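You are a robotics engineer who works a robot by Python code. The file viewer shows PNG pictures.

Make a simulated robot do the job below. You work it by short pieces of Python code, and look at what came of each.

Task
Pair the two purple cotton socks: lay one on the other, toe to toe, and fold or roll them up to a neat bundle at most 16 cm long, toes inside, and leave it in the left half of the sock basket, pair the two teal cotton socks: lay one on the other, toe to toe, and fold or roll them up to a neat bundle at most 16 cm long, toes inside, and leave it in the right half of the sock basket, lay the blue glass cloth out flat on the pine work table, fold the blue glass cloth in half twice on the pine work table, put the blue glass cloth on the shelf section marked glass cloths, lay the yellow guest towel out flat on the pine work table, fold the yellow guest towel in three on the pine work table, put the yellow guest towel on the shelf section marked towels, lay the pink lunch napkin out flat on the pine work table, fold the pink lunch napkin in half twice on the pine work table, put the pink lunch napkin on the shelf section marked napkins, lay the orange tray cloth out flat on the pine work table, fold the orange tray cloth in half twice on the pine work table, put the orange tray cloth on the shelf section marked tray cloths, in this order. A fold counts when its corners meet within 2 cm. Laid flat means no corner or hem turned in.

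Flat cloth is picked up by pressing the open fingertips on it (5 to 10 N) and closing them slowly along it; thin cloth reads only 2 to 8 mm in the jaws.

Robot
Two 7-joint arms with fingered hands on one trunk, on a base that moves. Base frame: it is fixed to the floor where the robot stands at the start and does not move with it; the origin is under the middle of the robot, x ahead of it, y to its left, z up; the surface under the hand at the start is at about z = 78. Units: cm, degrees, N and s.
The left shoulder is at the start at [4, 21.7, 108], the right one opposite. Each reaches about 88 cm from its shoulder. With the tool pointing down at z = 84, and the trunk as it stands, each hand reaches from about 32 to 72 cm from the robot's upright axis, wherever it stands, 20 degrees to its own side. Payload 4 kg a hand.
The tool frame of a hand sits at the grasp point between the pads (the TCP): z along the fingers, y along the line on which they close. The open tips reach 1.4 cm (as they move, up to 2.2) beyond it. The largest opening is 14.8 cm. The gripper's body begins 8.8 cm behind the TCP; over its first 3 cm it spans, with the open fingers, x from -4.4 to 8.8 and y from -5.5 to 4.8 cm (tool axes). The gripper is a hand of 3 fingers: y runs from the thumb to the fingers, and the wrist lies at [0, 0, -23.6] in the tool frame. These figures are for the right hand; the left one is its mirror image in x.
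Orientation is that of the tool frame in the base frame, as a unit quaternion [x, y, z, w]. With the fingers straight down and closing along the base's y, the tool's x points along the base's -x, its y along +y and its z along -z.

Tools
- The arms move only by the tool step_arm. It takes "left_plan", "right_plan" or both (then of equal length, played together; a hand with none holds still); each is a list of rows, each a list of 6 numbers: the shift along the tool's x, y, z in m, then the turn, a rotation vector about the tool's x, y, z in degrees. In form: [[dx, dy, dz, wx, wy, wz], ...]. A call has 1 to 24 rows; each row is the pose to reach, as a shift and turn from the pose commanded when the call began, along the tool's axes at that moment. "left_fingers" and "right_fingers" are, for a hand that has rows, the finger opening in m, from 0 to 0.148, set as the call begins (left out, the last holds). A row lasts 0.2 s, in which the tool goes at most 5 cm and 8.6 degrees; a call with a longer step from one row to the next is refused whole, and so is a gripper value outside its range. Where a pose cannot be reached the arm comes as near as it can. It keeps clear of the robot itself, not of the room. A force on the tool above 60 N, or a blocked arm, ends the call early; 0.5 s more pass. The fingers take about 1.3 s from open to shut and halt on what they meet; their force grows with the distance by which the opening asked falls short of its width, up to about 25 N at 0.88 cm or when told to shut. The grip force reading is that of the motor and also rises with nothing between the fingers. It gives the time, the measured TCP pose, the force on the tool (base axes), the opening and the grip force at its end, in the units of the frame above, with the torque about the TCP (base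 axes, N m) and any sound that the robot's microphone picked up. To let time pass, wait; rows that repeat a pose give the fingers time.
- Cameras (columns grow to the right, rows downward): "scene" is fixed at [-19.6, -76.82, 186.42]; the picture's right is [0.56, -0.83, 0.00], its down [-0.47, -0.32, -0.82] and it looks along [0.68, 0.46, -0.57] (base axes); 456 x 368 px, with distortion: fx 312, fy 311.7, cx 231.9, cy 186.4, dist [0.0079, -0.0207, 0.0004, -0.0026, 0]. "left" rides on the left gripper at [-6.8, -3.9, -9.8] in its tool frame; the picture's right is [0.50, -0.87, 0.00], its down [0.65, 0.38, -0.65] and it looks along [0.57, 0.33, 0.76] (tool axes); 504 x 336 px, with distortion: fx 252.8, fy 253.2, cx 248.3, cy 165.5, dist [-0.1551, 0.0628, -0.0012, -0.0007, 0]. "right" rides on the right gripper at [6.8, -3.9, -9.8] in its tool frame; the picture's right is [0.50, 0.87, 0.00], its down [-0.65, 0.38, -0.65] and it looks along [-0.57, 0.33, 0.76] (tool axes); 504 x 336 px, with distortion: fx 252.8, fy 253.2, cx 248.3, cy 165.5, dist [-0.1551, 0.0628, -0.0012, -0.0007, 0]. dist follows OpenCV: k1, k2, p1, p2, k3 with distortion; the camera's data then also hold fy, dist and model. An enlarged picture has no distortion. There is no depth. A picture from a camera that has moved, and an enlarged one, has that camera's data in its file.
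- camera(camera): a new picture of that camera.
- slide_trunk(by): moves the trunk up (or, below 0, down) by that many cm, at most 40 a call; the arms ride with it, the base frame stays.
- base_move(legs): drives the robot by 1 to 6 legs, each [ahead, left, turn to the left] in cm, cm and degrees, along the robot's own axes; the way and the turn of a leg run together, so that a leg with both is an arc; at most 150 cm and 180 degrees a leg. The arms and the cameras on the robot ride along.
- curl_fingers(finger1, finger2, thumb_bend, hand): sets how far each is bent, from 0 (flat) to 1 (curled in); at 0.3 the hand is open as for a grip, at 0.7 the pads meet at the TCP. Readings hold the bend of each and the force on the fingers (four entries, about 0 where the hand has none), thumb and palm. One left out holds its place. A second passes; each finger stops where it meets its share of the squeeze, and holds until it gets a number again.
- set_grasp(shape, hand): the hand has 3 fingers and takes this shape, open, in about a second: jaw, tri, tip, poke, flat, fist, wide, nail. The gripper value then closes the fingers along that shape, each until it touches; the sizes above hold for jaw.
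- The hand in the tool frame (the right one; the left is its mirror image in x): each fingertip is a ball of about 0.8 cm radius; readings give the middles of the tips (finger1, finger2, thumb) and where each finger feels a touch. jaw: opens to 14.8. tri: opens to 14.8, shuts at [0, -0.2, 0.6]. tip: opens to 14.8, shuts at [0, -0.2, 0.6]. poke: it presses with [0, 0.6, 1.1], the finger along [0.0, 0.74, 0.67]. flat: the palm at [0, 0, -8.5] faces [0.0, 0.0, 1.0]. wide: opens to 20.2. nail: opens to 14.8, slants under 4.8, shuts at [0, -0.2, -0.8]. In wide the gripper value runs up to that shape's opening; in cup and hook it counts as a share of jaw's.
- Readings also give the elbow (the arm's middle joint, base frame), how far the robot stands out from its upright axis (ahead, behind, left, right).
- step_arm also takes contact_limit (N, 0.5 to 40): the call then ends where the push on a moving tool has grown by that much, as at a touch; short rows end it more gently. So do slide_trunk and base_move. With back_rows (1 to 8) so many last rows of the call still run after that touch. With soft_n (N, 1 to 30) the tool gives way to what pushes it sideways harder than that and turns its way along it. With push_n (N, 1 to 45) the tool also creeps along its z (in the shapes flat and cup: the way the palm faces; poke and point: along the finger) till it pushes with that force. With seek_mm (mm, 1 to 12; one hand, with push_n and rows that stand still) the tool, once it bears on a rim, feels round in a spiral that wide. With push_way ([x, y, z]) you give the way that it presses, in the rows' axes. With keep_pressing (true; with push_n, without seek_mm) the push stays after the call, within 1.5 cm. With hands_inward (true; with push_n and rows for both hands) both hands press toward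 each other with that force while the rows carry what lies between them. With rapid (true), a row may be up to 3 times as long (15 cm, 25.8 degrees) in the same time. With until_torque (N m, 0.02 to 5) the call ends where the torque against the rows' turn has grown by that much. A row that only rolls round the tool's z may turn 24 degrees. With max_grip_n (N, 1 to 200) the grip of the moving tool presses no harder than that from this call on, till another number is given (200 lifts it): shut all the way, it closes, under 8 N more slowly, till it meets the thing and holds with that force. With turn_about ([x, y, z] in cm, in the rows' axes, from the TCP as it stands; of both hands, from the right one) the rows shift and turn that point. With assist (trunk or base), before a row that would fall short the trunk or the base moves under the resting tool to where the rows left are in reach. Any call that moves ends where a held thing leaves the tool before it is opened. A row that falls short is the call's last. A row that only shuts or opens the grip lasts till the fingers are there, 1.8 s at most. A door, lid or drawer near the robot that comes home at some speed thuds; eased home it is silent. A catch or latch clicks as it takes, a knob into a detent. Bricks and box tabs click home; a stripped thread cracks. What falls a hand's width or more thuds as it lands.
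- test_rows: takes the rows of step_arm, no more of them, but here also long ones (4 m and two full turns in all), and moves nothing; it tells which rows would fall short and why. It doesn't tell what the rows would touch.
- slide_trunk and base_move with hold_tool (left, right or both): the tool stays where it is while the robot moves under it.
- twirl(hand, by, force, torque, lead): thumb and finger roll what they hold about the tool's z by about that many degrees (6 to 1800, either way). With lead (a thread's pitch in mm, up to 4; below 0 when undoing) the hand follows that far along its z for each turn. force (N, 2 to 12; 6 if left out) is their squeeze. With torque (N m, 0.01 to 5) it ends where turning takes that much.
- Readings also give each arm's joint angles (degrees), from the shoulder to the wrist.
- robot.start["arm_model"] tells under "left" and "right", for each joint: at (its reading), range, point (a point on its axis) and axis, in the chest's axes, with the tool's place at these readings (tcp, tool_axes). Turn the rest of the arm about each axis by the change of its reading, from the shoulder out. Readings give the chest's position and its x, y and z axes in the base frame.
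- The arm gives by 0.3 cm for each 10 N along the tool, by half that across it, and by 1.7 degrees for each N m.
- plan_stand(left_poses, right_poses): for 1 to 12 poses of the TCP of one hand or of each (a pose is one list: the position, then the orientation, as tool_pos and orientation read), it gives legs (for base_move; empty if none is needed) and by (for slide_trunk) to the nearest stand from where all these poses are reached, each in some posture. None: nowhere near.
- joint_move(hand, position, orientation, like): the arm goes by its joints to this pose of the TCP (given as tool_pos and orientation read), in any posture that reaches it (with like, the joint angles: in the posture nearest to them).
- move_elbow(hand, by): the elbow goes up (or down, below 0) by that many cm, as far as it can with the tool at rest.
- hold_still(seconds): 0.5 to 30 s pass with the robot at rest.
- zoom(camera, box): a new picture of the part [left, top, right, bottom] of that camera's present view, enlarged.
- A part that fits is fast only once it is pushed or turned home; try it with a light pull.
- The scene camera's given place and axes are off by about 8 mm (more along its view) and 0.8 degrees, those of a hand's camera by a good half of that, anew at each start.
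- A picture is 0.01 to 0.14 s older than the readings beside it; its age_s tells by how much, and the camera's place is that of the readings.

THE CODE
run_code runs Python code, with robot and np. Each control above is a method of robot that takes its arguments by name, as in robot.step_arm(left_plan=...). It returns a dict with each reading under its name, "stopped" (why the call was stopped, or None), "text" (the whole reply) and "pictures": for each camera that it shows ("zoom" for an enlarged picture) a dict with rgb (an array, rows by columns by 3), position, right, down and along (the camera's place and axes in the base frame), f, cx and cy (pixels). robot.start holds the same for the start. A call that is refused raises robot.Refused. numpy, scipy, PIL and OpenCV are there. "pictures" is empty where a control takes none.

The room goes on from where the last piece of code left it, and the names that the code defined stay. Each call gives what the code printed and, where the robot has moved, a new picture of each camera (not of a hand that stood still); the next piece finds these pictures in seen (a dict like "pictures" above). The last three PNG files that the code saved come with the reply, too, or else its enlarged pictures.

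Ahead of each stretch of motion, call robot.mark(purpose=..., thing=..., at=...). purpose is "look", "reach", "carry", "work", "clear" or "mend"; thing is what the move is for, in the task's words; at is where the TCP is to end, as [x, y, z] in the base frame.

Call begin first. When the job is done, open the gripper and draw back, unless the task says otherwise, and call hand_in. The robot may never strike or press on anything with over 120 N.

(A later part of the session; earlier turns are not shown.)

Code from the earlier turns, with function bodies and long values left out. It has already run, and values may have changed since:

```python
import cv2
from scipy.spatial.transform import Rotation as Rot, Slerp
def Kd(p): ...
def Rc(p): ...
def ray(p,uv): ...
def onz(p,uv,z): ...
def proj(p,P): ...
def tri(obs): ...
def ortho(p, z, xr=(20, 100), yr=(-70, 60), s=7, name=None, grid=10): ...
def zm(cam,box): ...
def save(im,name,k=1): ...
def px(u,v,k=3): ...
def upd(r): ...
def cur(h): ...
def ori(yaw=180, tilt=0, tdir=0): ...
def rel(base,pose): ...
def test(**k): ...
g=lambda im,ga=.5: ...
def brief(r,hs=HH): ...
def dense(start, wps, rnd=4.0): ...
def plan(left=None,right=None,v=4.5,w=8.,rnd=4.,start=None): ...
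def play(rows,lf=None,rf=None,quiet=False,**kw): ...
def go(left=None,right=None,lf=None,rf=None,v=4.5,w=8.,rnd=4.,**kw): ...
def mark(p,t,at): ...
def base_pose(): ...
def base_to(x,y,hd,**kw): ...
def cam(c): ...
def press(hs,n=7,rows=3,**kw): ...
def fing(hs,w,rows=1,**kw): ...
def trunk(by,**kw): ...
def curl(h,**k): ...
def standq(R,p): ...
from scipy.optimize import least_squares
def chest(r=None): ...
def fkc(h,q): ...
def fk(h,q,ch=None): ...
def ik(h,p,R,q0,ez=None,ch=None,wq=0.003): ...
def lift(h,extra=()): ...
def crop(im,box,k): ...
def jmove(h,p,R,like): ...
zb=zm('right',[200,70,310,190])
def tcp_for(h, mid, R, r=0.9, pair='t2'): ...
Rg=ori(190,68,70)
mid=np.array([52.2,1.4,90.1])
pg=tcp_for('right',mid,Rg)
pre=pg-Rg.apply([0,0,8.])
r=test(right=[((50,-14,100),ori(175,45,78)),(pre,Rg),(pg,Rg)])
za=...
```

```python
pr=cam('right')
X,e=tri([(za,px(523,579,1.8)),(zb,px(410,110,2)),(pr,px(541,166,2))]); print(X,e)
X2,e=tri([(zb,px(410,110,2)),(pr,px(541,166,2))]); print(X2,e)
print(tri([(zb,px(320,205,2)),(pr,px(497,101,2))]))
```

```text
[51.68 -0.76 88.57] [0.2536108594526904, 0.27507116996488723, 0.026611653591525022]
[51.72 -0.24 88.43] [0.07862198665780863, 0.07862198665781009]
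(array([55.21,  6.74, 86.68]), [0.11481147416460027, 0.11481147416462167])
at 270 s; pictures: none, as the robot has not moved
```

```python
pg=tcp_for('right',(52.4,1.7,89.9),Rg)
go(right=[(pg,Rg)],v=2.5)
p1=cam('right')
curl('right',finger2=.75,thumb_bend=.75)
save(g(np.hstack([p1['rgb'],cam('right')['rgb']]),.7),'l.png',1.6)
za=zm('scene',[140,185,200,245]); save(g(za['rgb'],.6),'a.png',1.8)
```

```text
R p [52.19, 1.35, 89.58] F [0.8, -0.2, -0.2] w 9.41 g 0.1 q [24, 28, -45, 88, -99, 42, -14] el [22, -35, 102]
right bend [0.25, 0.68, 0.72] tips [[7.6, 4.42, 0.33], [-1.17, 0.78, 0.5], [0.1, -0.45, 0.48]] w 7.54 g 0.0 ff [0.0, 0.0, 0.0, 0.1, 0.1, 0.1] F [0.7, 0.1, -0.6] None
at 275 s; pictures: scene, right, l.png, a.png
```

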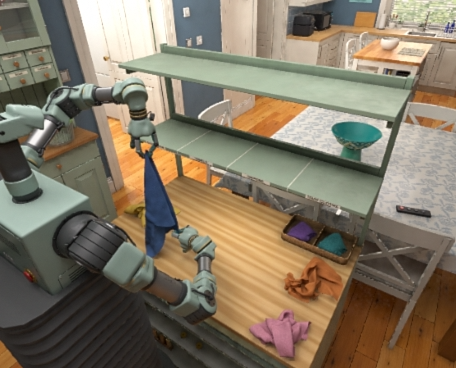

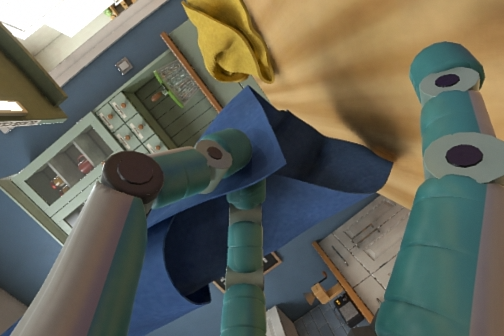

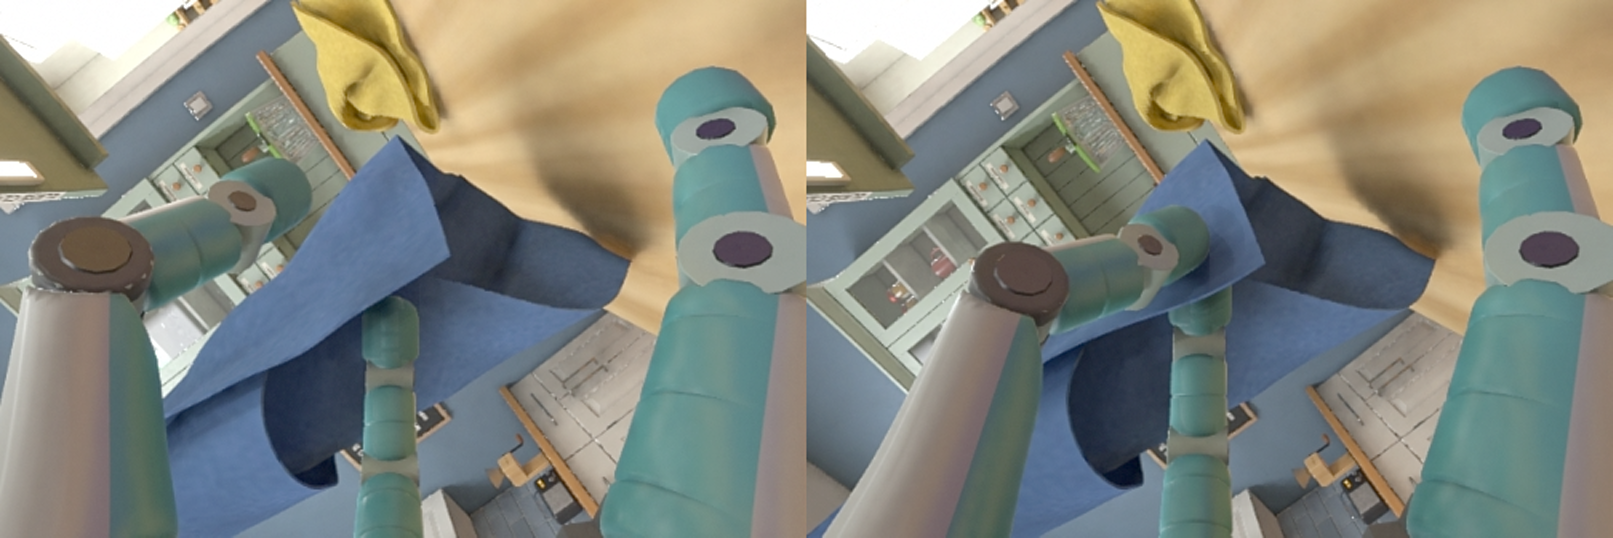

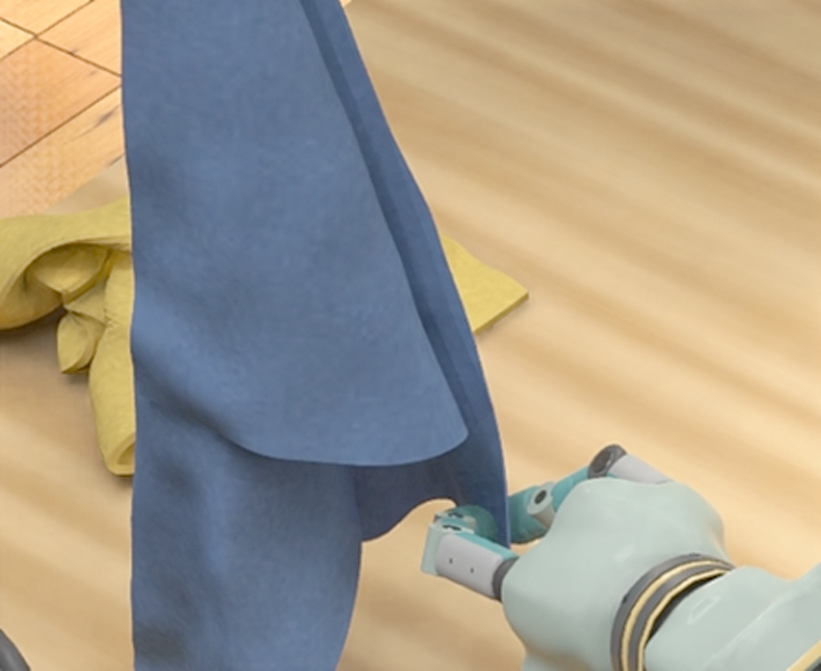

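```python
mark('work','blue glass cloth',[42,-25,129])
WL=[((47,11,129),ori(146)),((42,13.3,129),ori(150))]
WR=[((50,-17,105),ori(200,35,78)),((42,-25.7,129),ori(210,8,90))]
r=test(left=WL,right=WR)
r=go(left=WL,right=WR,v=3.5,w=6,rnd=10)
r=trunk(-13); brief(r)
za=zm('scene',[120,130,260,300]); save(g(za['rgb'],.7),'a.png',1.8)
save(g(np.hstack([cam('left')['rgb'],cam('right')['rgb']]),.7),'l.png',1.6)
```

```text
every row is in reach
left fingertips at the last pose, as now bent (base frame): [[42.0, 22.7, 128.9], [41.4, 13.6, 128.8], [42.5, 13.0, 128.4]]
right fingertips at the last pose, as now bent (base frame): [[41.6, -34.6, 127.4], [40.4, -25.3, 128.5], [41.9, -25.7, 128.6]]
L p [42.06, 13.22, 128.93] F [-1.3, -2.0, 0.0] w 8.18 g 0.1 q [116, 30, -84, 109, -105, 124, 9] el [35, 40, 147]
R p [41.67, -25.97, 128.98] F [0.0, 0.9, -0.4] w 7.52 g 0.0 q [108, 59, -72, 112, -118, 140, -21] el [26, -49, 139]
chest [2.41, 1.93, 118.54] None
L p [41.91, 13.17, 116.06] F [0.1, -1.2, -0.3] w 8.18 g 0.1 q [117, 30, -84, 109, -105, 124, 8] el [35, 40, 134]
R p [41.55, -25.96, 116.0] F [-0.1, 1.3, -0.3] w 7.52 g 0.0 q [108, 59, -72, 112, -118, 141, -22] el [26, -49, 126]
at 281 s; pictures: scene, right, left, a.png, l.png
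```

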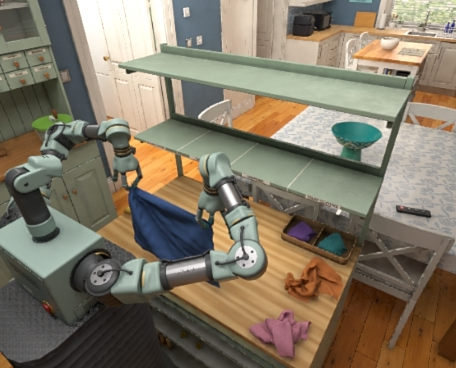

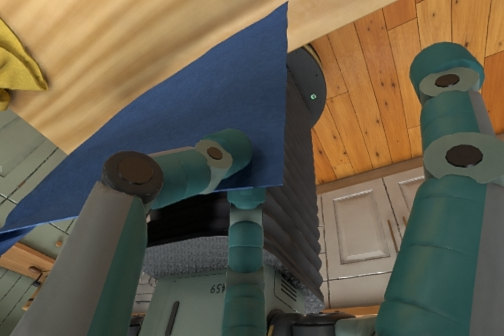

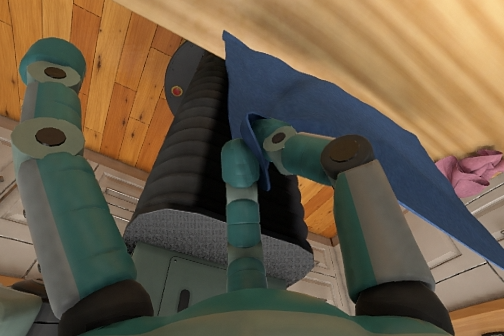

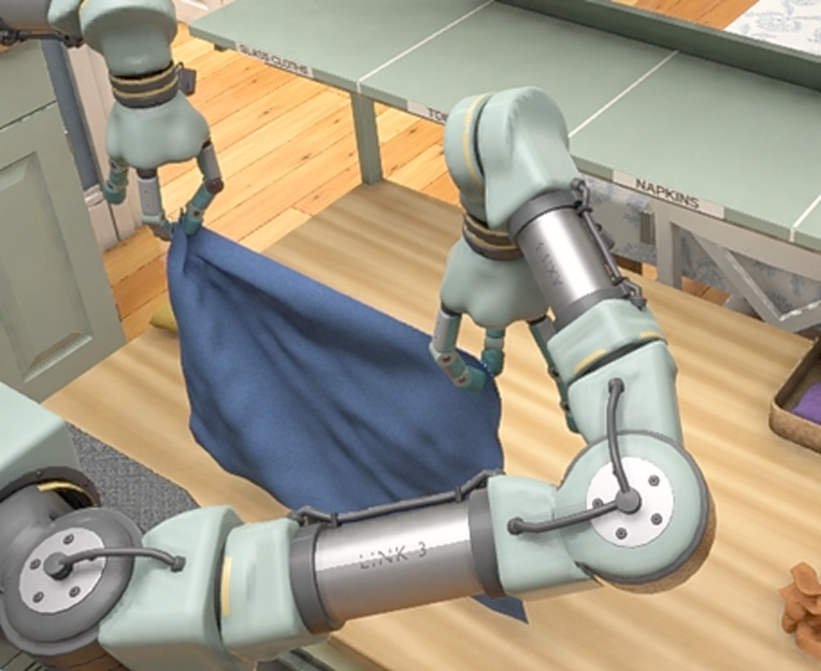

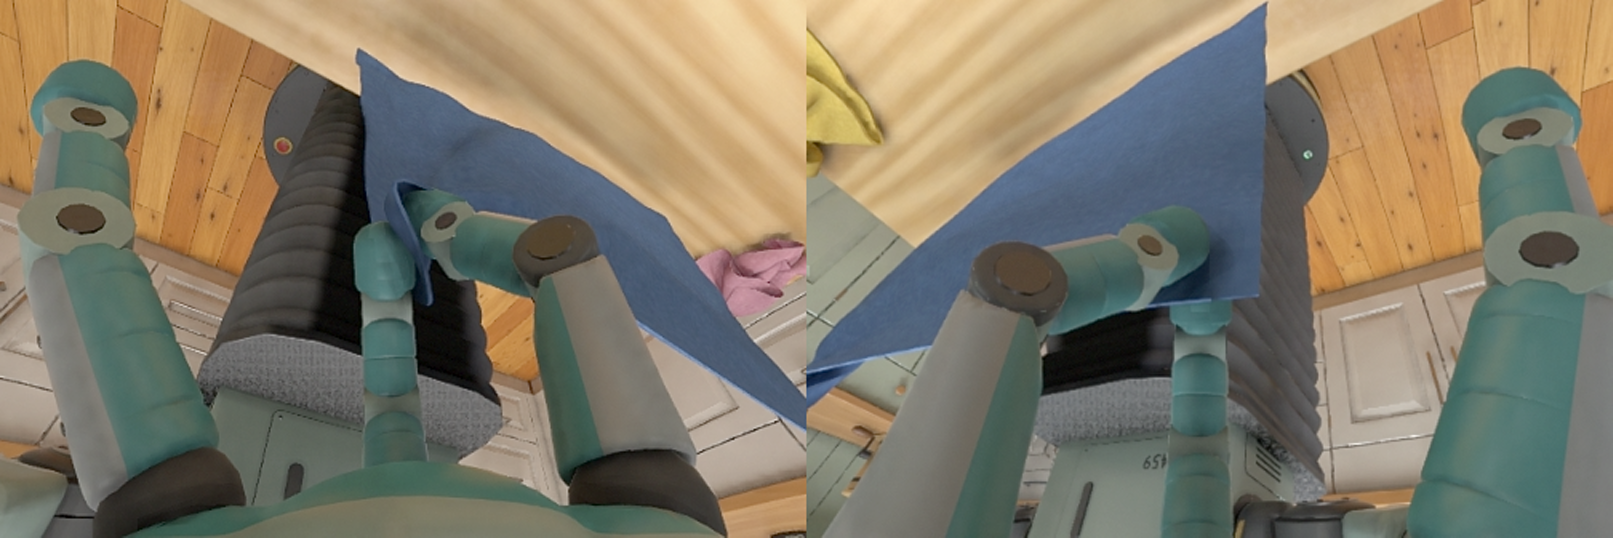

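```python
mark('work','blue glass cloth',[41,13,116])
r=go(left=[((41.5,12.3,116),ori(70)),((41,13,116),ori(-8))],w=8)
za=zm('scene',[120,130,260,300]); save(g(za['rgb'],.7),'a.png',1.8)
save(g(np.hstack([cam('left')['rgb'],cam('right')['rgb']]),.7),'l.png',1.6)
```

```text
L p [41.11, 13.1, 115.86] F [0.1, 0.1, -0.1] w 8.16 g 0.1 q [123, 31, -92, 111, -96, 114, -145] el [33, 40, 136]
at 286 s; pictures: scene, left, a.png, l.png
```

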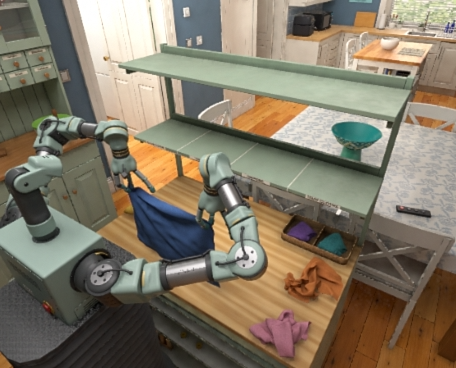

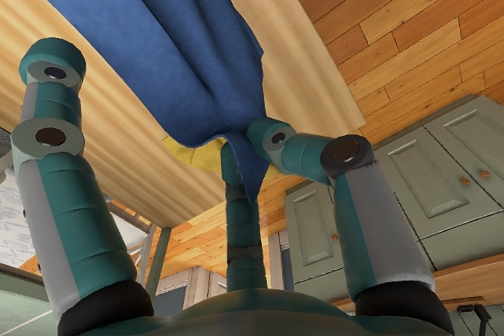

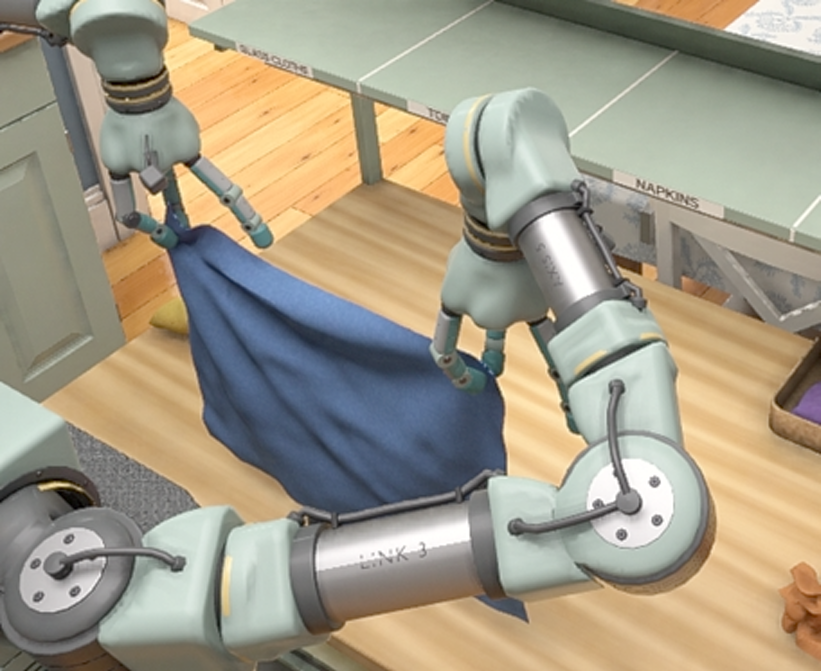

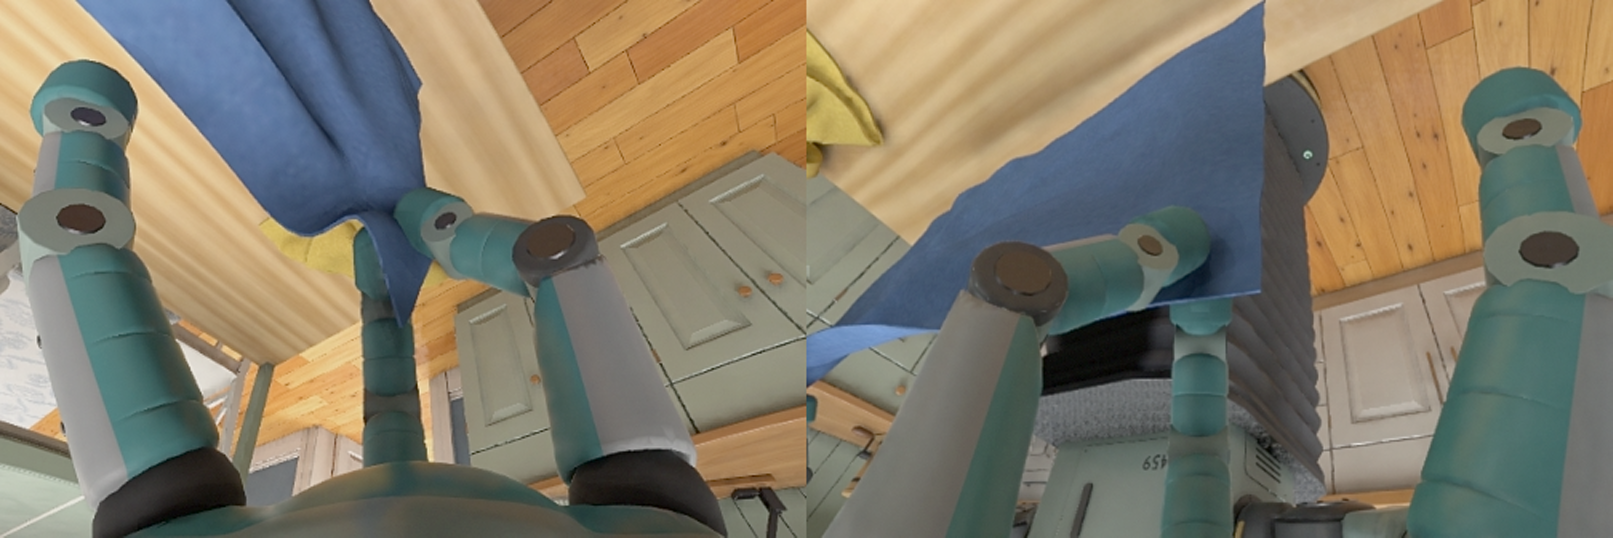

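```python
def ori2(yaw,pitch=0,roll=0):
    # pitch: fingers lean to +x ; roll: fingers lean to +y
    return Rot.from_rotvec([0,-np.radians(pitch),0])*Rot.from_rotvec([np.radians(roll),0,0])*ori(yaw)
print(ori2(180,20,10).apply([0,0,1]))
mark('carry','blue glass cloth',[37.5,15.3,115])
r=go(left=[((37.5,15.3,115),ori2(0,0,-20))],right=[((37.5,-26,115),ori2(210))],v=1.5,w=4)
r=robot.test_rows(left_plan=[rel(cur('left'),q) for q in [((41,15.3,111),ori2(0,2,-20)),((57,15.3,95),ori2(0,12,-20)),((73,15.3,80.3),ori2(2,24,-20))]],right_plan=[rel(cur('right'),q) for q in [((41,-26,111),ori2(210,2)),((57,-26,95),ori2(210,12)),((73,-26,80.3),ori2(210,24))]]); print(r['text'])
za=zm('scene',[120,130,260,300]); save(g(za['rgb'],.7),'a.png',1.8)
save(g(np.hstack([cam('left')['rgb'],cam('right')['rgb']]),.7),'l.png',1.6)
```

```text
[ 0.34  0.17 -0.93]
L p [37.49, 15.34, 115.0] F [0.0, -2.5, 0.6] w 8.2 g 0.2 q [114, 48, -80, 124, -89, 100, -131] el [29, 49, 129]
R p [37.31, -26.04, 114.85] F [-0.1, 1.1, -0.1] w 7.52 g 0.0 q [111, 59, -74, 122, -119, 145, -17] el [26, -49, 127]
every row is in reach
left fingertips at the last pose, as now bent (base frame): [[76.4, 7.9, 84.7], [73.6, 15.3, 80.4], [72.6, 15.1, 79.5]]
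right fingertips at the last pose, as now bent (base frame): [[73.2, -34.8, 80.1], [72.1, -25.5, 79.4], [73.5, -25.8, 80.2]]
at 289 s; pictures: scene, right, left, a.png, l.png
```

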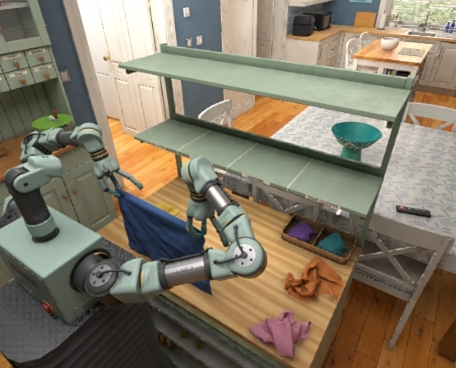

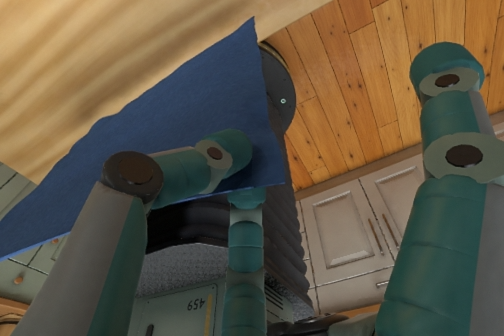

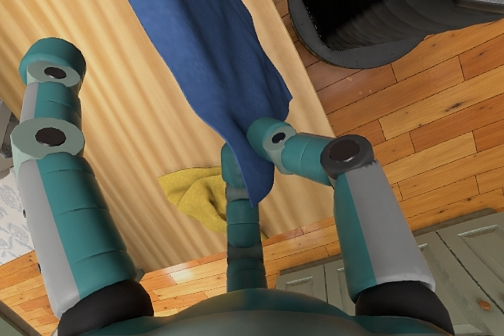

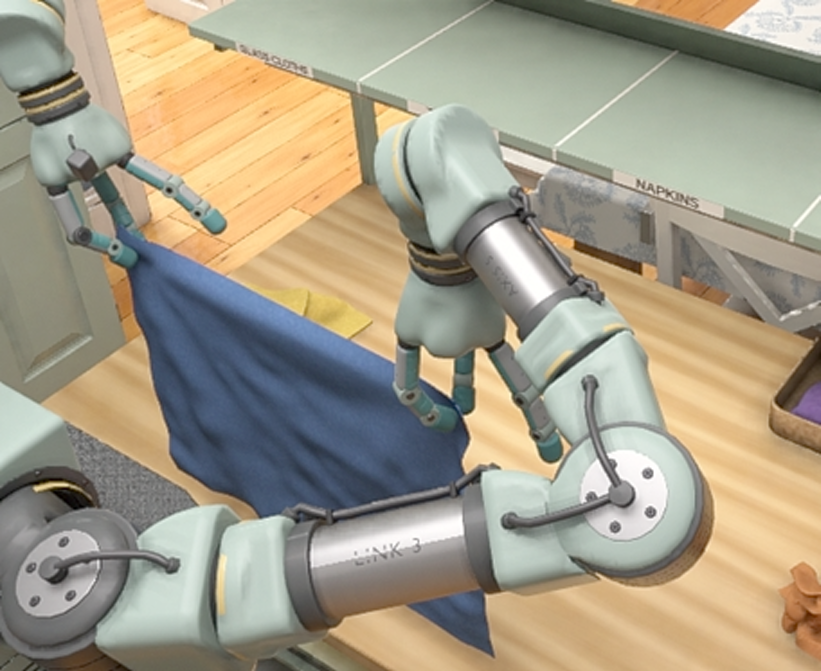

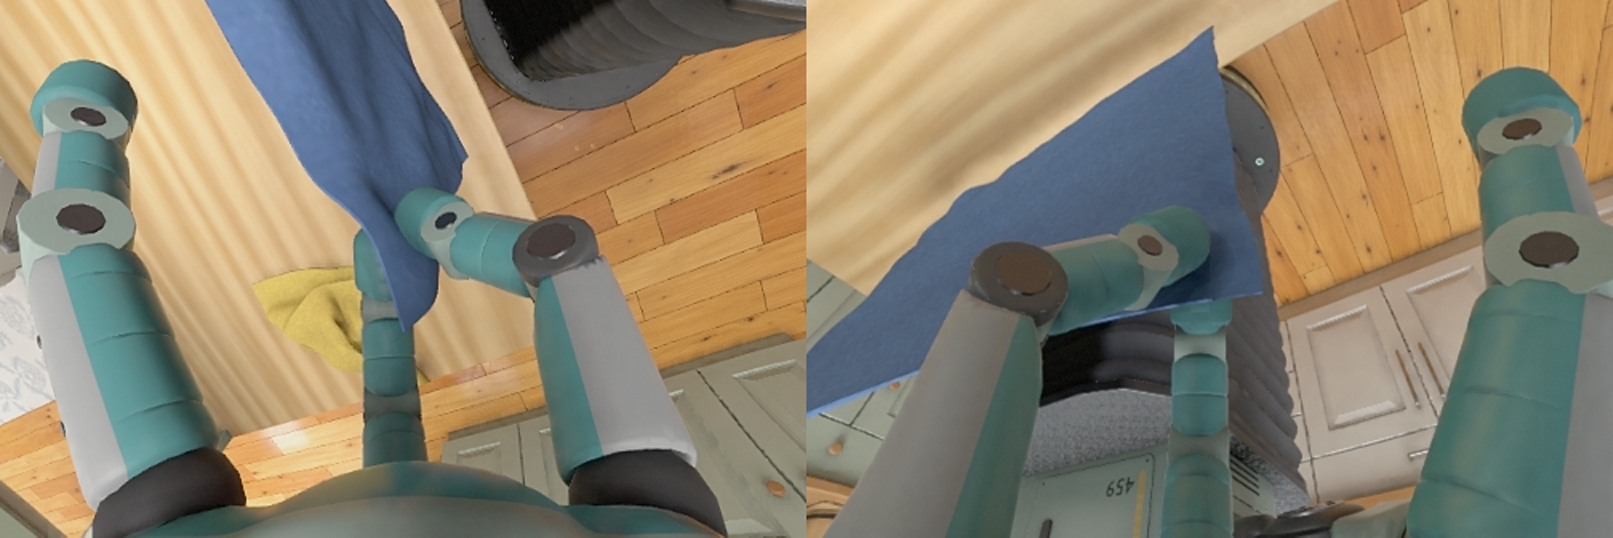

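```python
def onx(p,uv,x):
    r=ray(p,uv); o=np.array(p['position'],float); return o+r*((x-o[0])/r[:,0])[:,None]
print(onx(za,[px(170,455,1.8),px(493,657,1.8)],37.5))
pl=cam('left');pr=cam('right')
print(tri([(za,px(170,455,1.8)),(pl,px(467,158,1.6))]),tri([(za,px(493,657,1.8)),(pr,[255,17])]))
```

```text
[[ 37.5   17.43  84.5 ]
 [ 37.5  -28.67  83.14]]
(array([37.03, 17.3 , 84.83]), [0.33232527758868863, 0.33232527758868546]) (array([ 38.03, -27.59,  81.8 ]), [0.500952145024161, 0.5009521450241576])
at 289 s; pictures: none, as the robot has not moved
```

```python
mark('work','blue glass cloth',[73,-26,80.5])
path=[(37.3,111.3,0),(42.5,107.8,3),(58,94.5,13),(73,80.6,24)]
r=go(left=[((x,14.8,z),ori2(2,t,-18)) for x,z,t in path],right=[((x,-26,z+.1),ori2(210,t)) for x,z,t in path],v=2.5,w=4,rnd=3)
za=zm('scene',[130,190,280,310]); save(g(za['rgb'],.7),'a.png',1.8)
save(g(np.hstack([cam('left')['rgb'],cam('right')['rgb']]),.7),'l.png',1.6)
```

```text
L p [73.03, 14.64, 80.4] F [-0.1, -0.1, 1.2] w 8.2 g 0.0 q [73, 21, -90, 53, -109, 53, -165] el [39, 34, 109]
R p [73.1, -25.89, 80.71] F [-0.3, 0.3, -0.1] w 7.52 g 0.2 q [66, 30, -72, 57, -142, 74, -22] el [37, -35, 107]
at 294 s; pictures: scene, right, left, a.png, l.png
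```

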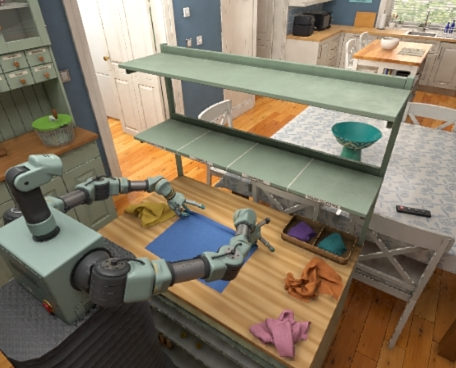

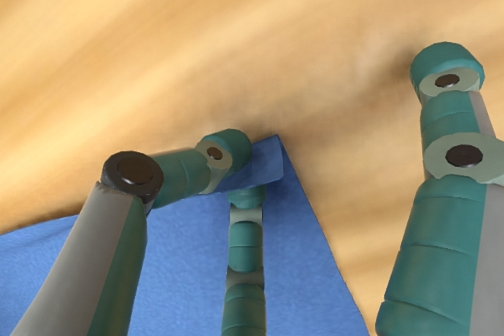

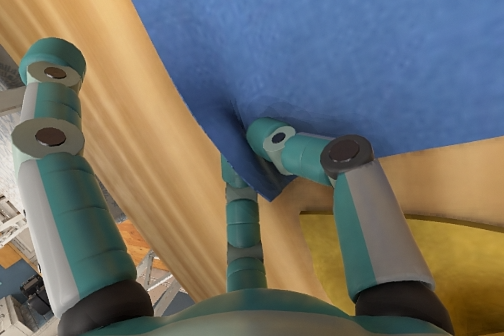

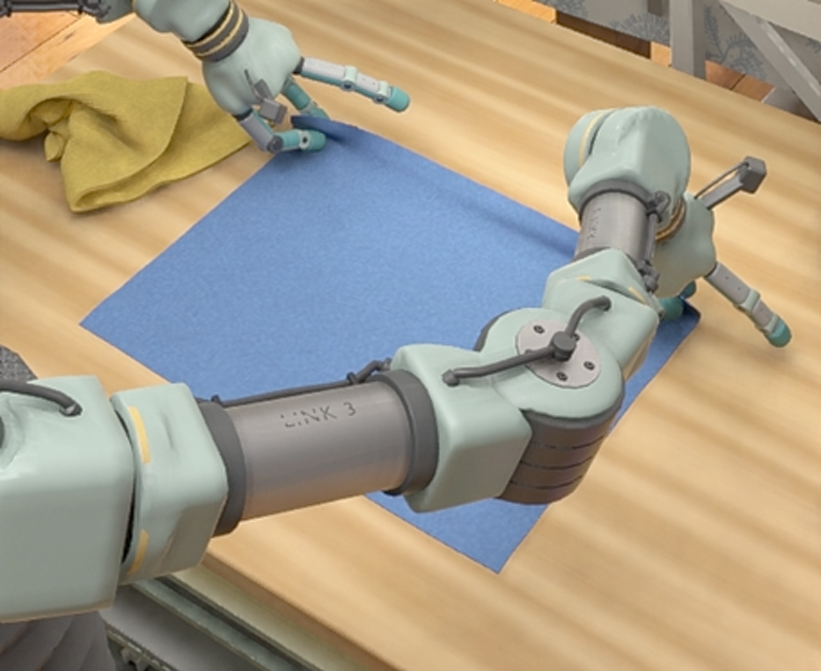

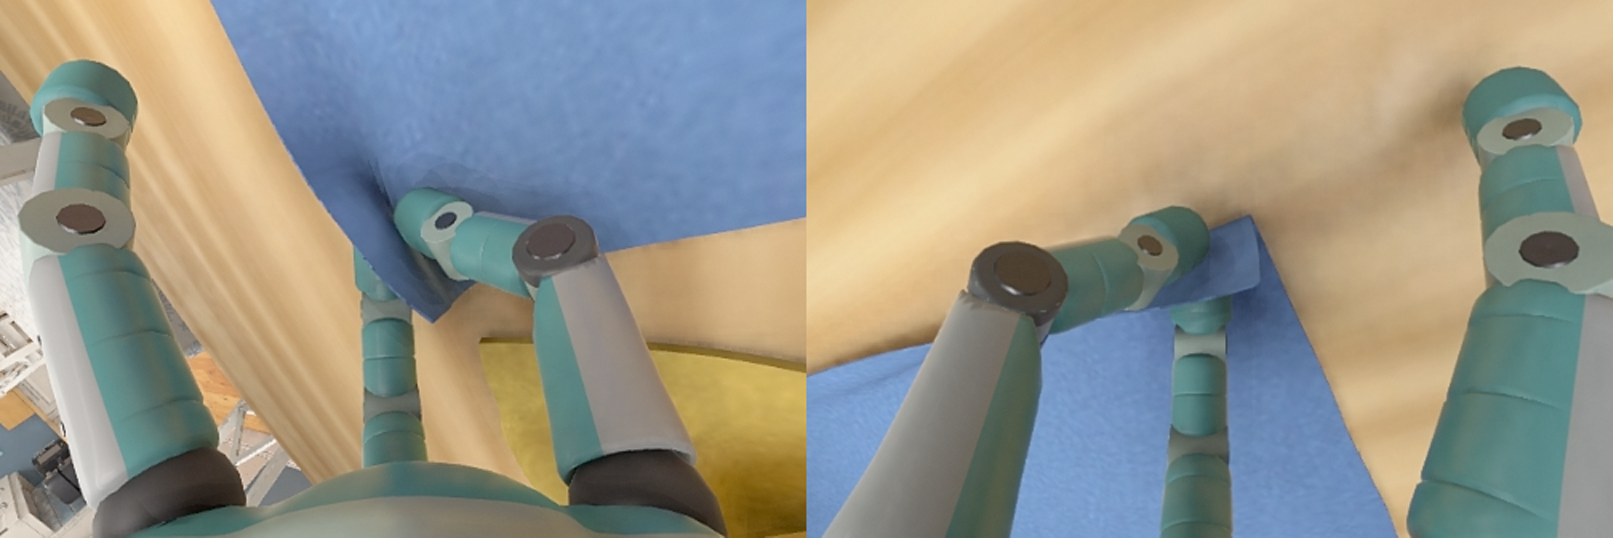

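```python
mark('clear','blue glass cloth',[70,-28,90])
curl('left',finger2=.56)
curl('right',thumb_bend=.56)
pl,Rl=cur('left'); pr,Rr=cur('right')
go(left=[(pl+[3.2,1.2,.1],Rl),(pl+[3.5,1.5,3],Rl)],right=[(pr+[3.2,-1,-.1],Rr),(pr+[3.5,-1.2,3],Rr)],v=1.8,rnd=1)
za=zm('scene',[130,190,280,310]); save(g(za['rgb'],.7),'a.png',1.8)
save(g(np.hstack([cam('left')['rgb'],cam('right')['rgb']]),.7),'l.png',1.6)
```

```text
left bend [0.2, 0.56, 0.76] tips [[-8.07, 4.73, -0.04], [2.9, 1.69, 0.66], [-0.05, 0.1, 0.11]] w 7.82 g 0.1 ff [0.1, 0.0, 0.0, 0.0, 0.0, 0.0] F [0.7, -1.0, 0.3] None
right bend [0.25, 0.75, 0.56] tips [[7.6, 4.42, 0.33], [0.04, -0.02, 0.0], [-0.02, -3.41, 0.63]] w 9.43 g 0.1 ff [0.0, 0.0, 0.1, 0.0, 0.1, 0.1] F [0.7, 0.1, 0.4] None
L p [74.53, 15.47, 80.55] F [-0.3, 0.1, -0.7] w 7.82 g 0.1 q [78, 18, -102, 46, -92, 48, -171] el [40, 32, 111]
R p [75.27, -26.56, 80.6] F [-0.2, 0.5, -0.2] w 9.42 g 0.2 q [68, 26, -70, 46, -139, 71, -28] el [38, -33, 107]
  ! left hand out of reach, approached as far as the arm can: row 2 (row 2: joint 7 at its end (1 is at the shoulder); short by 0.7 cm and 0.0 degrees)
at 299 s; pictures: scene, right, left, a.png, l.png
```

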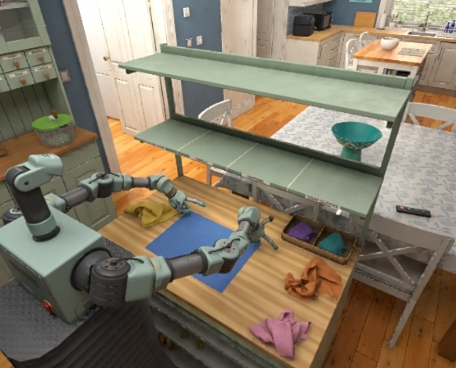

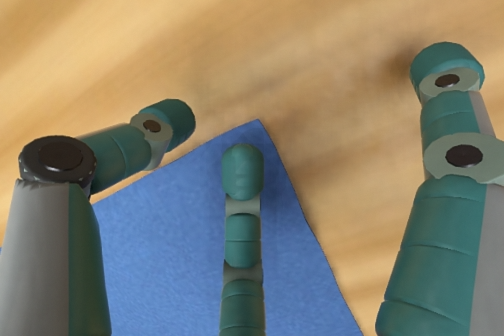

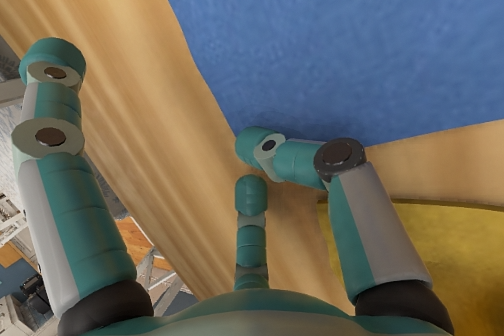

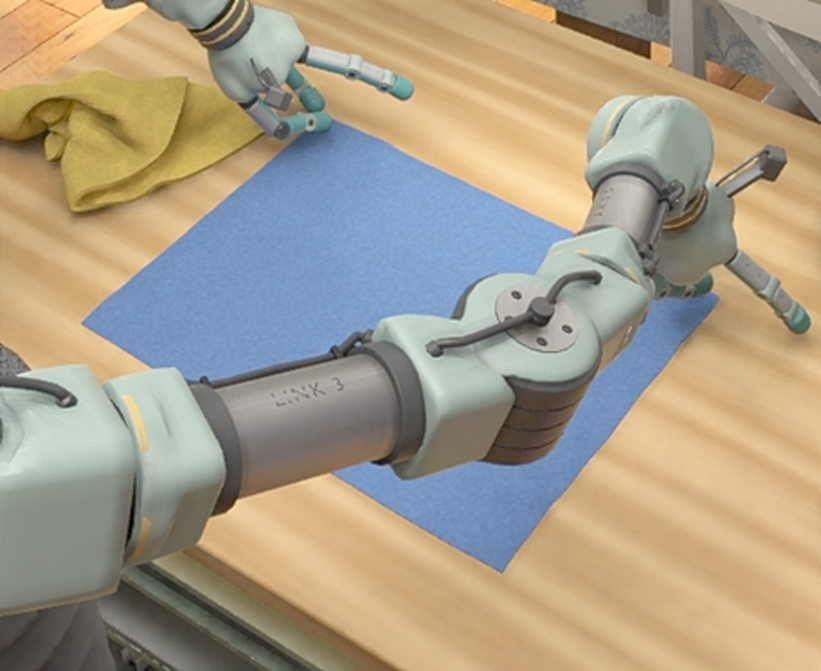

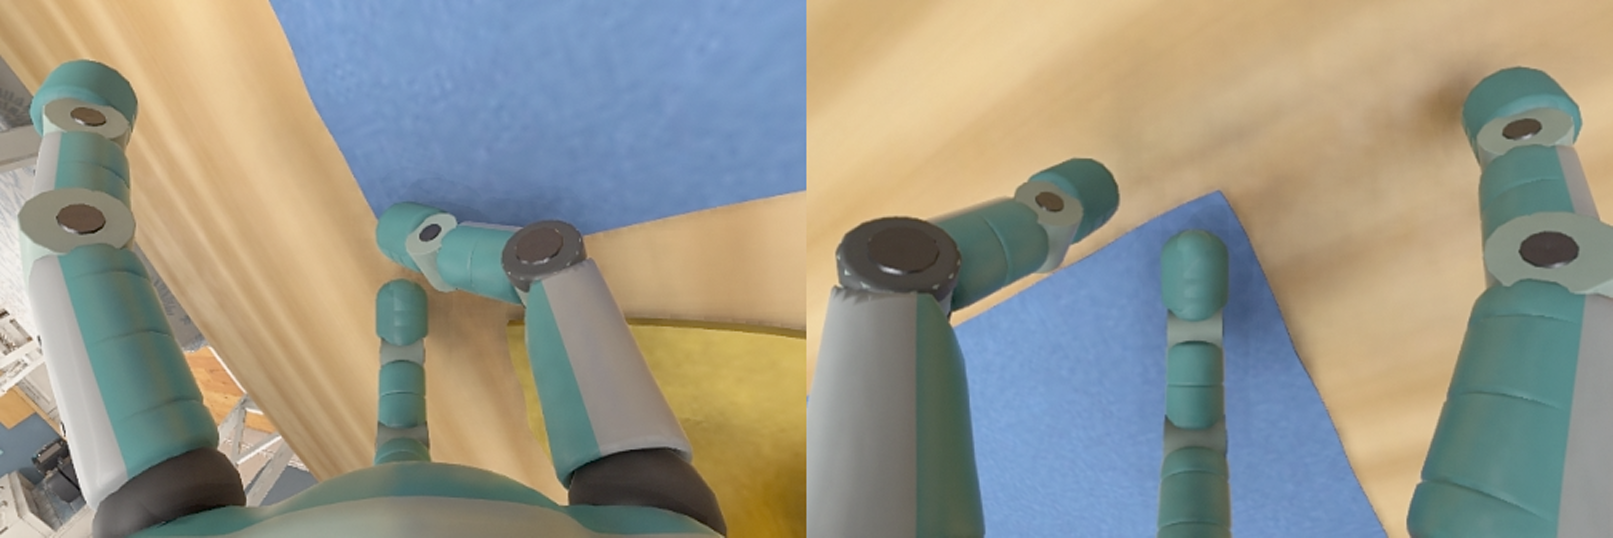

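```python
PICS=[]
def snap(cs=('left','right','scene'),tag=''):
    o={}
    for c in cs:
        p=cam(c); p['cam']=c; p['tag']=tag
        if c!='scene': p['tool']=cur(c)
        PICS.append(p); o[c]=p
    return o
A0=snap(tag='blueflat')
mark('reach','blue glass cloth',[59,-26,90])
pl,Rl=cur('left'); pr,Rr=cur('right')
go(left=[(pl+[-.5,0,3],ori2(8,24,-18)),((67,16,89),ori2(60,12,-8))],right=[(pr+[-.5,0,3],Rr),((69,-26,89),ori2(210,14))],rnd=2)
A1=snap(tag='blueflat')
go(left=[((59,17,87),ori(150))],right=[((59,-27,87),ori(210))])
curl('left',finger1=.2,finger2=.6,thumb_bend=.6); curl('right',finger1=.2,finger2=.6,thumb_bend=.6)
A2=snap(tag='blueflat')
o=lambda p:ortho(p,78.15,(34,84),(-36,26),8,grid=5)[0]
zs=zm('scene',[130,190,280,310])
save(np.vstack([np.hstack([o(A0['left']),o(A0['right'])]),np.hstack([o(A1['left']),o(A1['right'])]),np.hstack([o(A2['left']),o(A2['right'])])]),'o1.png')
ortho(zs,78.15,(34,84),(-36,26),14,'o2.png',grid=5);
```

```text
L p [67.14, 15.94, 89.05] F [-0.7, -0.5, -0.3] w 7.82 g 0.1 q [94, 23, -111, 70, -102, 68, -94] el [40, 36, 120]
R p [68.99, -26.07, 89.16] F [-0.3, 0.6, -0.1] w 9.42 g 0.0 q [77, 35, -77, 67, -137, 94, -26] el [38, -38, 113]
L p [58.86, 17.03, 87.1] F [-0.1, 0.3, 0.0] w 7.82 g 0.1 q [93, 24, -111, 79, -108, 85, -2] el [40, 37, 119]
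R p [58.92, -27.1, 86.96] F [0.2, 0.3, -1.4] w 9.42 g 0.2 q [76, 42, -81, 80, -134, 107, -26] el [35, -42, 112]
left bend [0.2, 0.6, 0.6] tips [[-8.07, 4.73, -0.04], [2.32, 1.31, 0.65], [-0.02, -2.63, 0.58]] w 9.38 g 0.1 ff [0.0, 0.0, 0.0, 0.0, 0.0, 0.0] F [-0.3, -0.3, 0.0] None
right bend [0.2, 0.6, 0.6] tips [[8.09, 4.67, 0.14], [-2.29, 1.27, 0.63], [0.04, -2.72, 0.6]] w 9.45 g 0.1 ff [0.0, 0.0, 0.0, 0.1, 0.0, 0.0] F [-0.8, 0.1, -0.5] None
at 308 s; pictures: scene, right, left, o1.png, o2.png
```

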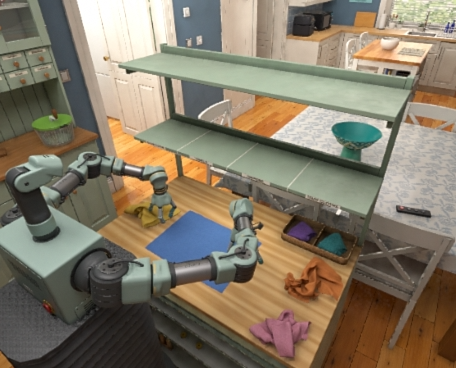

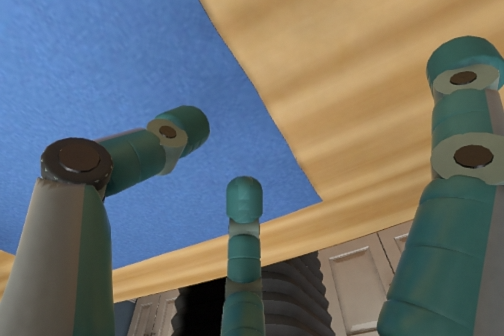

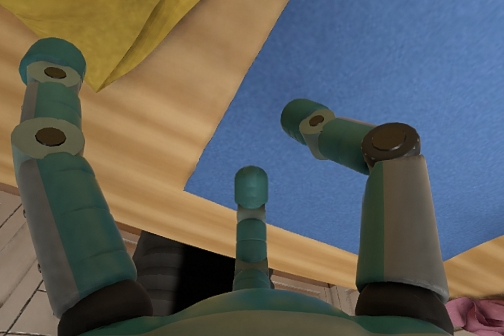

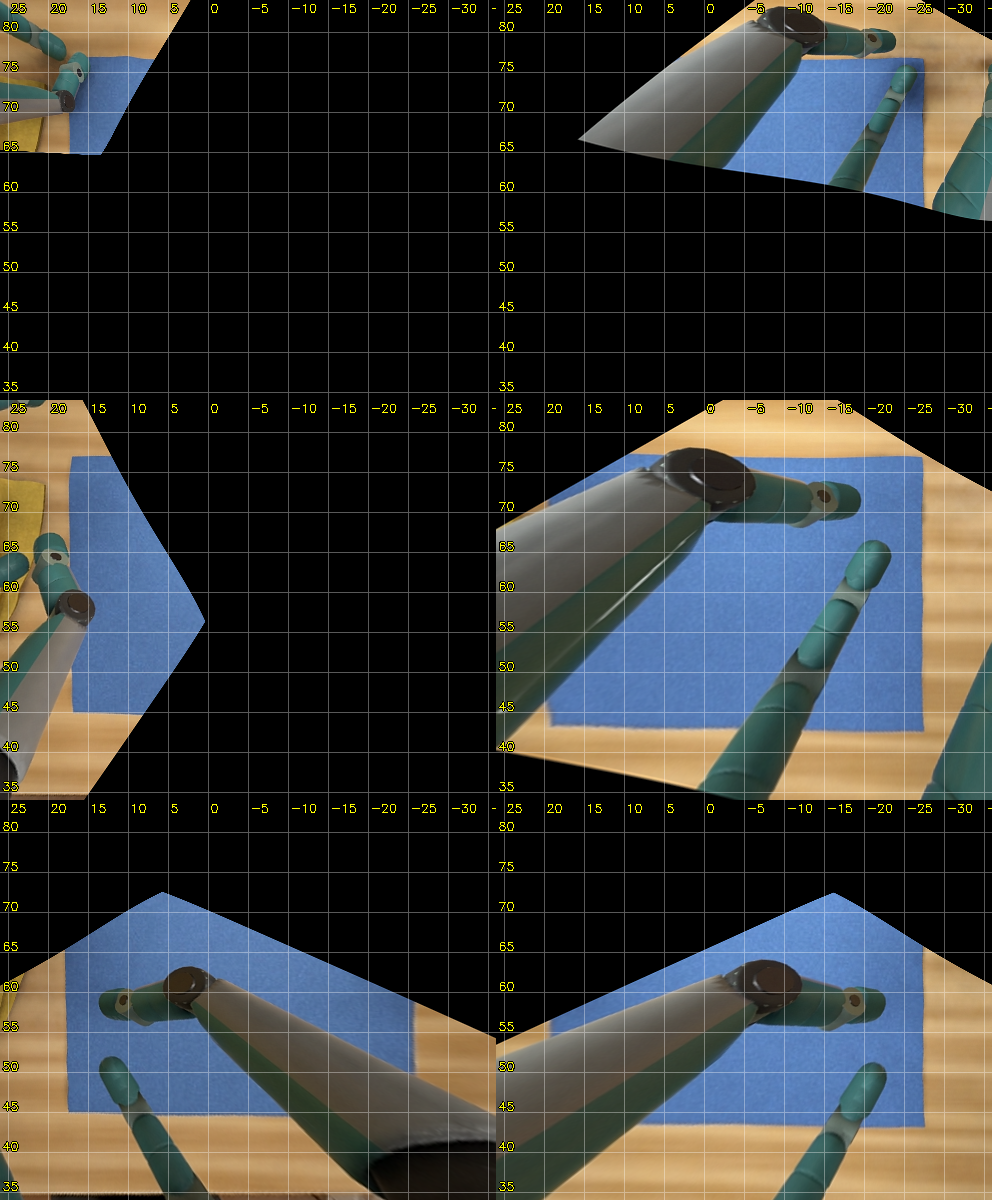

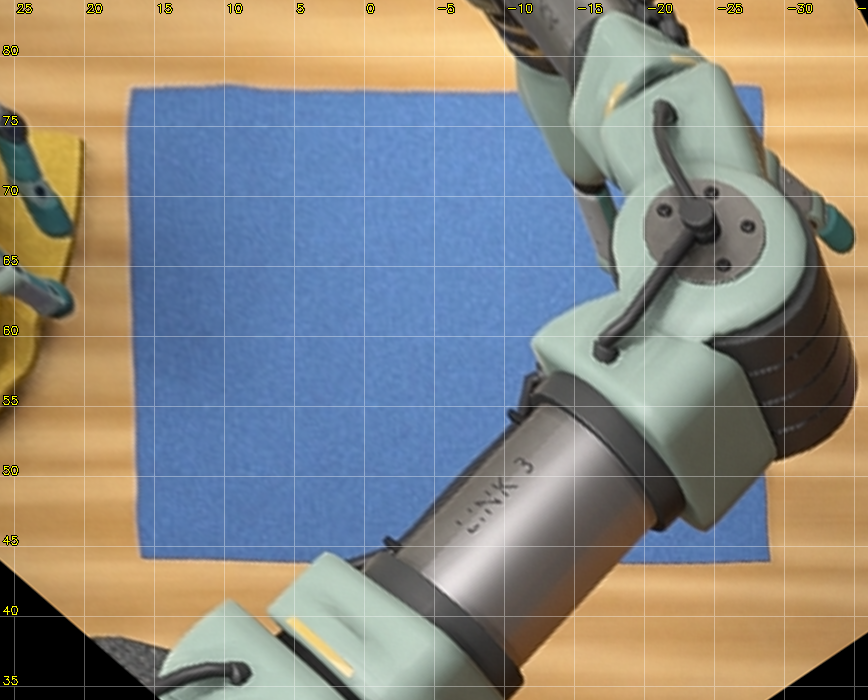

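```python
def hsv(p): return cv2.cvtColor(np.ascontiguousarray(p['rgb']),cv2.COLOR_RGB2HSV).astype(int)
def edgepts(p,col='blue'):
    im=cv2.GaussianBlur(np.ascontiguousarray(p['rgb']),(0,0),.7).astype(float); H=hsv(p); h,s,v=H[...,0],H[...,1],H[...,2]
    wood=((h>=8)&(h<=22)&(s>50)&(v>90)).astype(np.uint8)
    m=((h>=100)&(h<=118)&(s>70)&(v>50)).astype(np.uint8)
    k=np.ones((3,3),np.uint8); wood=cv2.morphologyEx(wood,cv2.MORPH_OPEN,k); m=cv2.morphologyEx(m,cv2.MORPH_OPEN,k)
    f=(im[...,2]-im[...,0])
    import contourpy
    L=np.vstack(contourpy.contour_generator(z=f).lines(0.))
    near=cv2.dilate(wood,np.ones((5,5),np.uint8))&cv2.dilate(m,np.ones((5,5),np.uint8))
    other=cv2.dilate(cv2.morphologyEx((1-(wood|m)).astype(np.uint8),cv2.MORPH_OPEN,np.ones((4,4),np.uint8)),np.ones((7,7),np.uint8))
    i=np.round(L).astype(int); ok=(near[i[:,1],i[:,0]]>0)&(other[i[:,1],i[:,0]]==0)
    return L[ok]
try:
    import contourpy
except Exception as ex:
    print('no contourpy',ex)
    def edgepts(p,col='blue'):
        im=cv2.GaussianBlur(np.ascontiguousarray(p['rgb']),(0,0),.7).astype(float); H=hsv(p); h,s,v=H[...,0],H[...,1],H[...,2]
        wood=((h>=8)&(h<=22)&(s>50)&(v>90)).astype(np.uint8); m=((h>=100)&(h<=118)&(s>70)&(v>50)).astype(np.uint8)
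        k=np.ones((3,3),np.uint8); wood=cv2.morphologyEx(wood,cv2.MORPH_OPEN,k); m=cv2.morphologyEx(m,cv2.MORPH_OPEN,k)
        f=(im[...,2]-im[...,0])
        y,x=np.nonzero(f[:,:-1]*f[:,1:]<0); A=np.c_[x+f[y,x]/(f[y,x]-f[y,x+1]),y]
        y,x=np.nonzero(f[:-1]*f[1:]<0); B=np.c_[x,y+f[y,x]/(f[y,x]-f[y+1,x])]
        L=np.vstack([A,B])
        near=cv2.dilate(wood,np.ones((5,5),np.uint8))&cv2.dilate(m,np.ones((5,5),np.uint8))
        other=cv2.dilate(cv2.morphologyEx((1-(wood|m)).astype(np.uint8),cv2.MORPH_OPEN,np.ones((4,4),np.uint8)),np.ones((7,7),np.uint8))
        i=np.round(L).astype(int); ok=(near[i[:,1],i[:,0]]>0)&(other[i[:,1],i[:,0]]==0)
        return L[ok]
def corr(p,c,d):
    # d: shift (cm) and turn (deg) in the camera's own axes
    q=dict(p); M=Rc(p); q['position']=np.array(p['position'],float)+np.array(d[:3])@M
    M2=Rot.from_rotvec(np.radians(d[3:])).as_matrix().T@M
    q['right'],q['down'],q['along']=M2; return q
zs['cam']='scene'
views=[A0['left'],A1['left'],A2['left'],A0['right'],A1['right'],A2['right'],zs,A0['scene'],A1['scene']]
OBS=[]
for p in views:
    L=edgepts(p); X=onz(p,L,78.15)
    d=np.c_[abs(X[:,0]-44),abs(X[:,0]-77.2),abs(X[:,1]-17),abs(X[:,1]+27.7)]
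    e=d.argmin(1); ds=np.sort(d,1); ok=(ds[:,0]<2.8)&(ds[:,1]>2.5)&(X[:,0]>40)&(X[:,0]<81)&(X[:,1]<21)&(X[:,1]>-31)
    L,e=L[ok],e[ok]; st=max(1,len(L)//150); OBS.append((p,L[::st],e[::st])); print(p['cam'],len(L),np.bincount(e,minlength=4))
CI={'left':0,'right':1,'scene':2}
def edge_res(x):
    R=[]
    for p,L,e in OBS:
        q=corr(p,p['cam'],x[CI[p['cam']]*6:CI[p['cam']]*6+6]); X=onz(q,L,78.15); C=x[18:].reshape(4,5)
        t=np.where(e<2,(X[:,1]+5)/22.5,(X[:,0]-60.5)/17); val=np.where(e<2,X[:,0],X[:,1])
        rng=np.linalg.norm(X-q['position'],axis=1)
        sg=np.hypot(.06,(rng/p['f']*.4)*rng/(q['position'][2]-78))*4
        R.append((val-sum(C[e,k]*t**k for k in range(5)))/sg)
    sig=np.r_[[.35]*3,[.35]*3,[.35]*3,[.35]*3,[.7]*3,[.6]*3]
    return np.concatenate(R+[x[:18]/sig,x[18:].reshape(4,5)[:,2:].ravel()/.5])
x0=np.r_[np.zeros(18),np.array([[44,0,0,0,0],[77.2,0,0,0,0],[17,0,0,0,0],[-27.7,0,0,0,0.]]).ravel()]
s=least_squares(edge_res,x0,loss='soft_l1'); print(s.x[:18].reshape(3,6)); print(s.x[18:].reshape(4,5)); print(np.std(edge_res(x0)),np.std(s.fun))
print(np.sqrt(np.diag(np.linalg.inv(s.jac.T@s.jac)))[:18].reshape(3,6))
```

```text
no contourpy No module named 'contourpy'
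left 341 [  0 187 154   0]
left 311 [ 99  38 174   0]
left 510 [154   0 275  81]
right 415 [  0 158   0 257]
right 821 [193 288   5 335]
right 493 [188   0  18 287]
scene 549 [159 162 204  24]
scene 219 [40 51 55 73]
scene 187 [37 56 68 26]
[[ 0.06  0.3  -0.51 -0.44 -0.21  0.02]
 [ 0.1   0.2   0.5   0.45  0.39  0.13]
 [-0.04  0.11  0.77 -0.15 -0.2   1.23]]
[[ 43.55   0.4   -0.13   0.26   0.14]
 [ 76.48   0.63   0.65  -0.36  -0.18]
 [ 17.64   0.25  -0.17  -0.09  -0.  ]
 [-27.48   0.1    0.03  -0.2   -0.34]]
1.3077025609024 0.3367207069058793
[[0.11 0.1  0.15 0.22 0.18 0.28]
 [0.24 0.16 0.16 0.19 0.22 0.14]
 [0.58 0.6  0.74 0.21 0.2  0.28]]
at 308 s; pictures: none, as the robot has not moved
```

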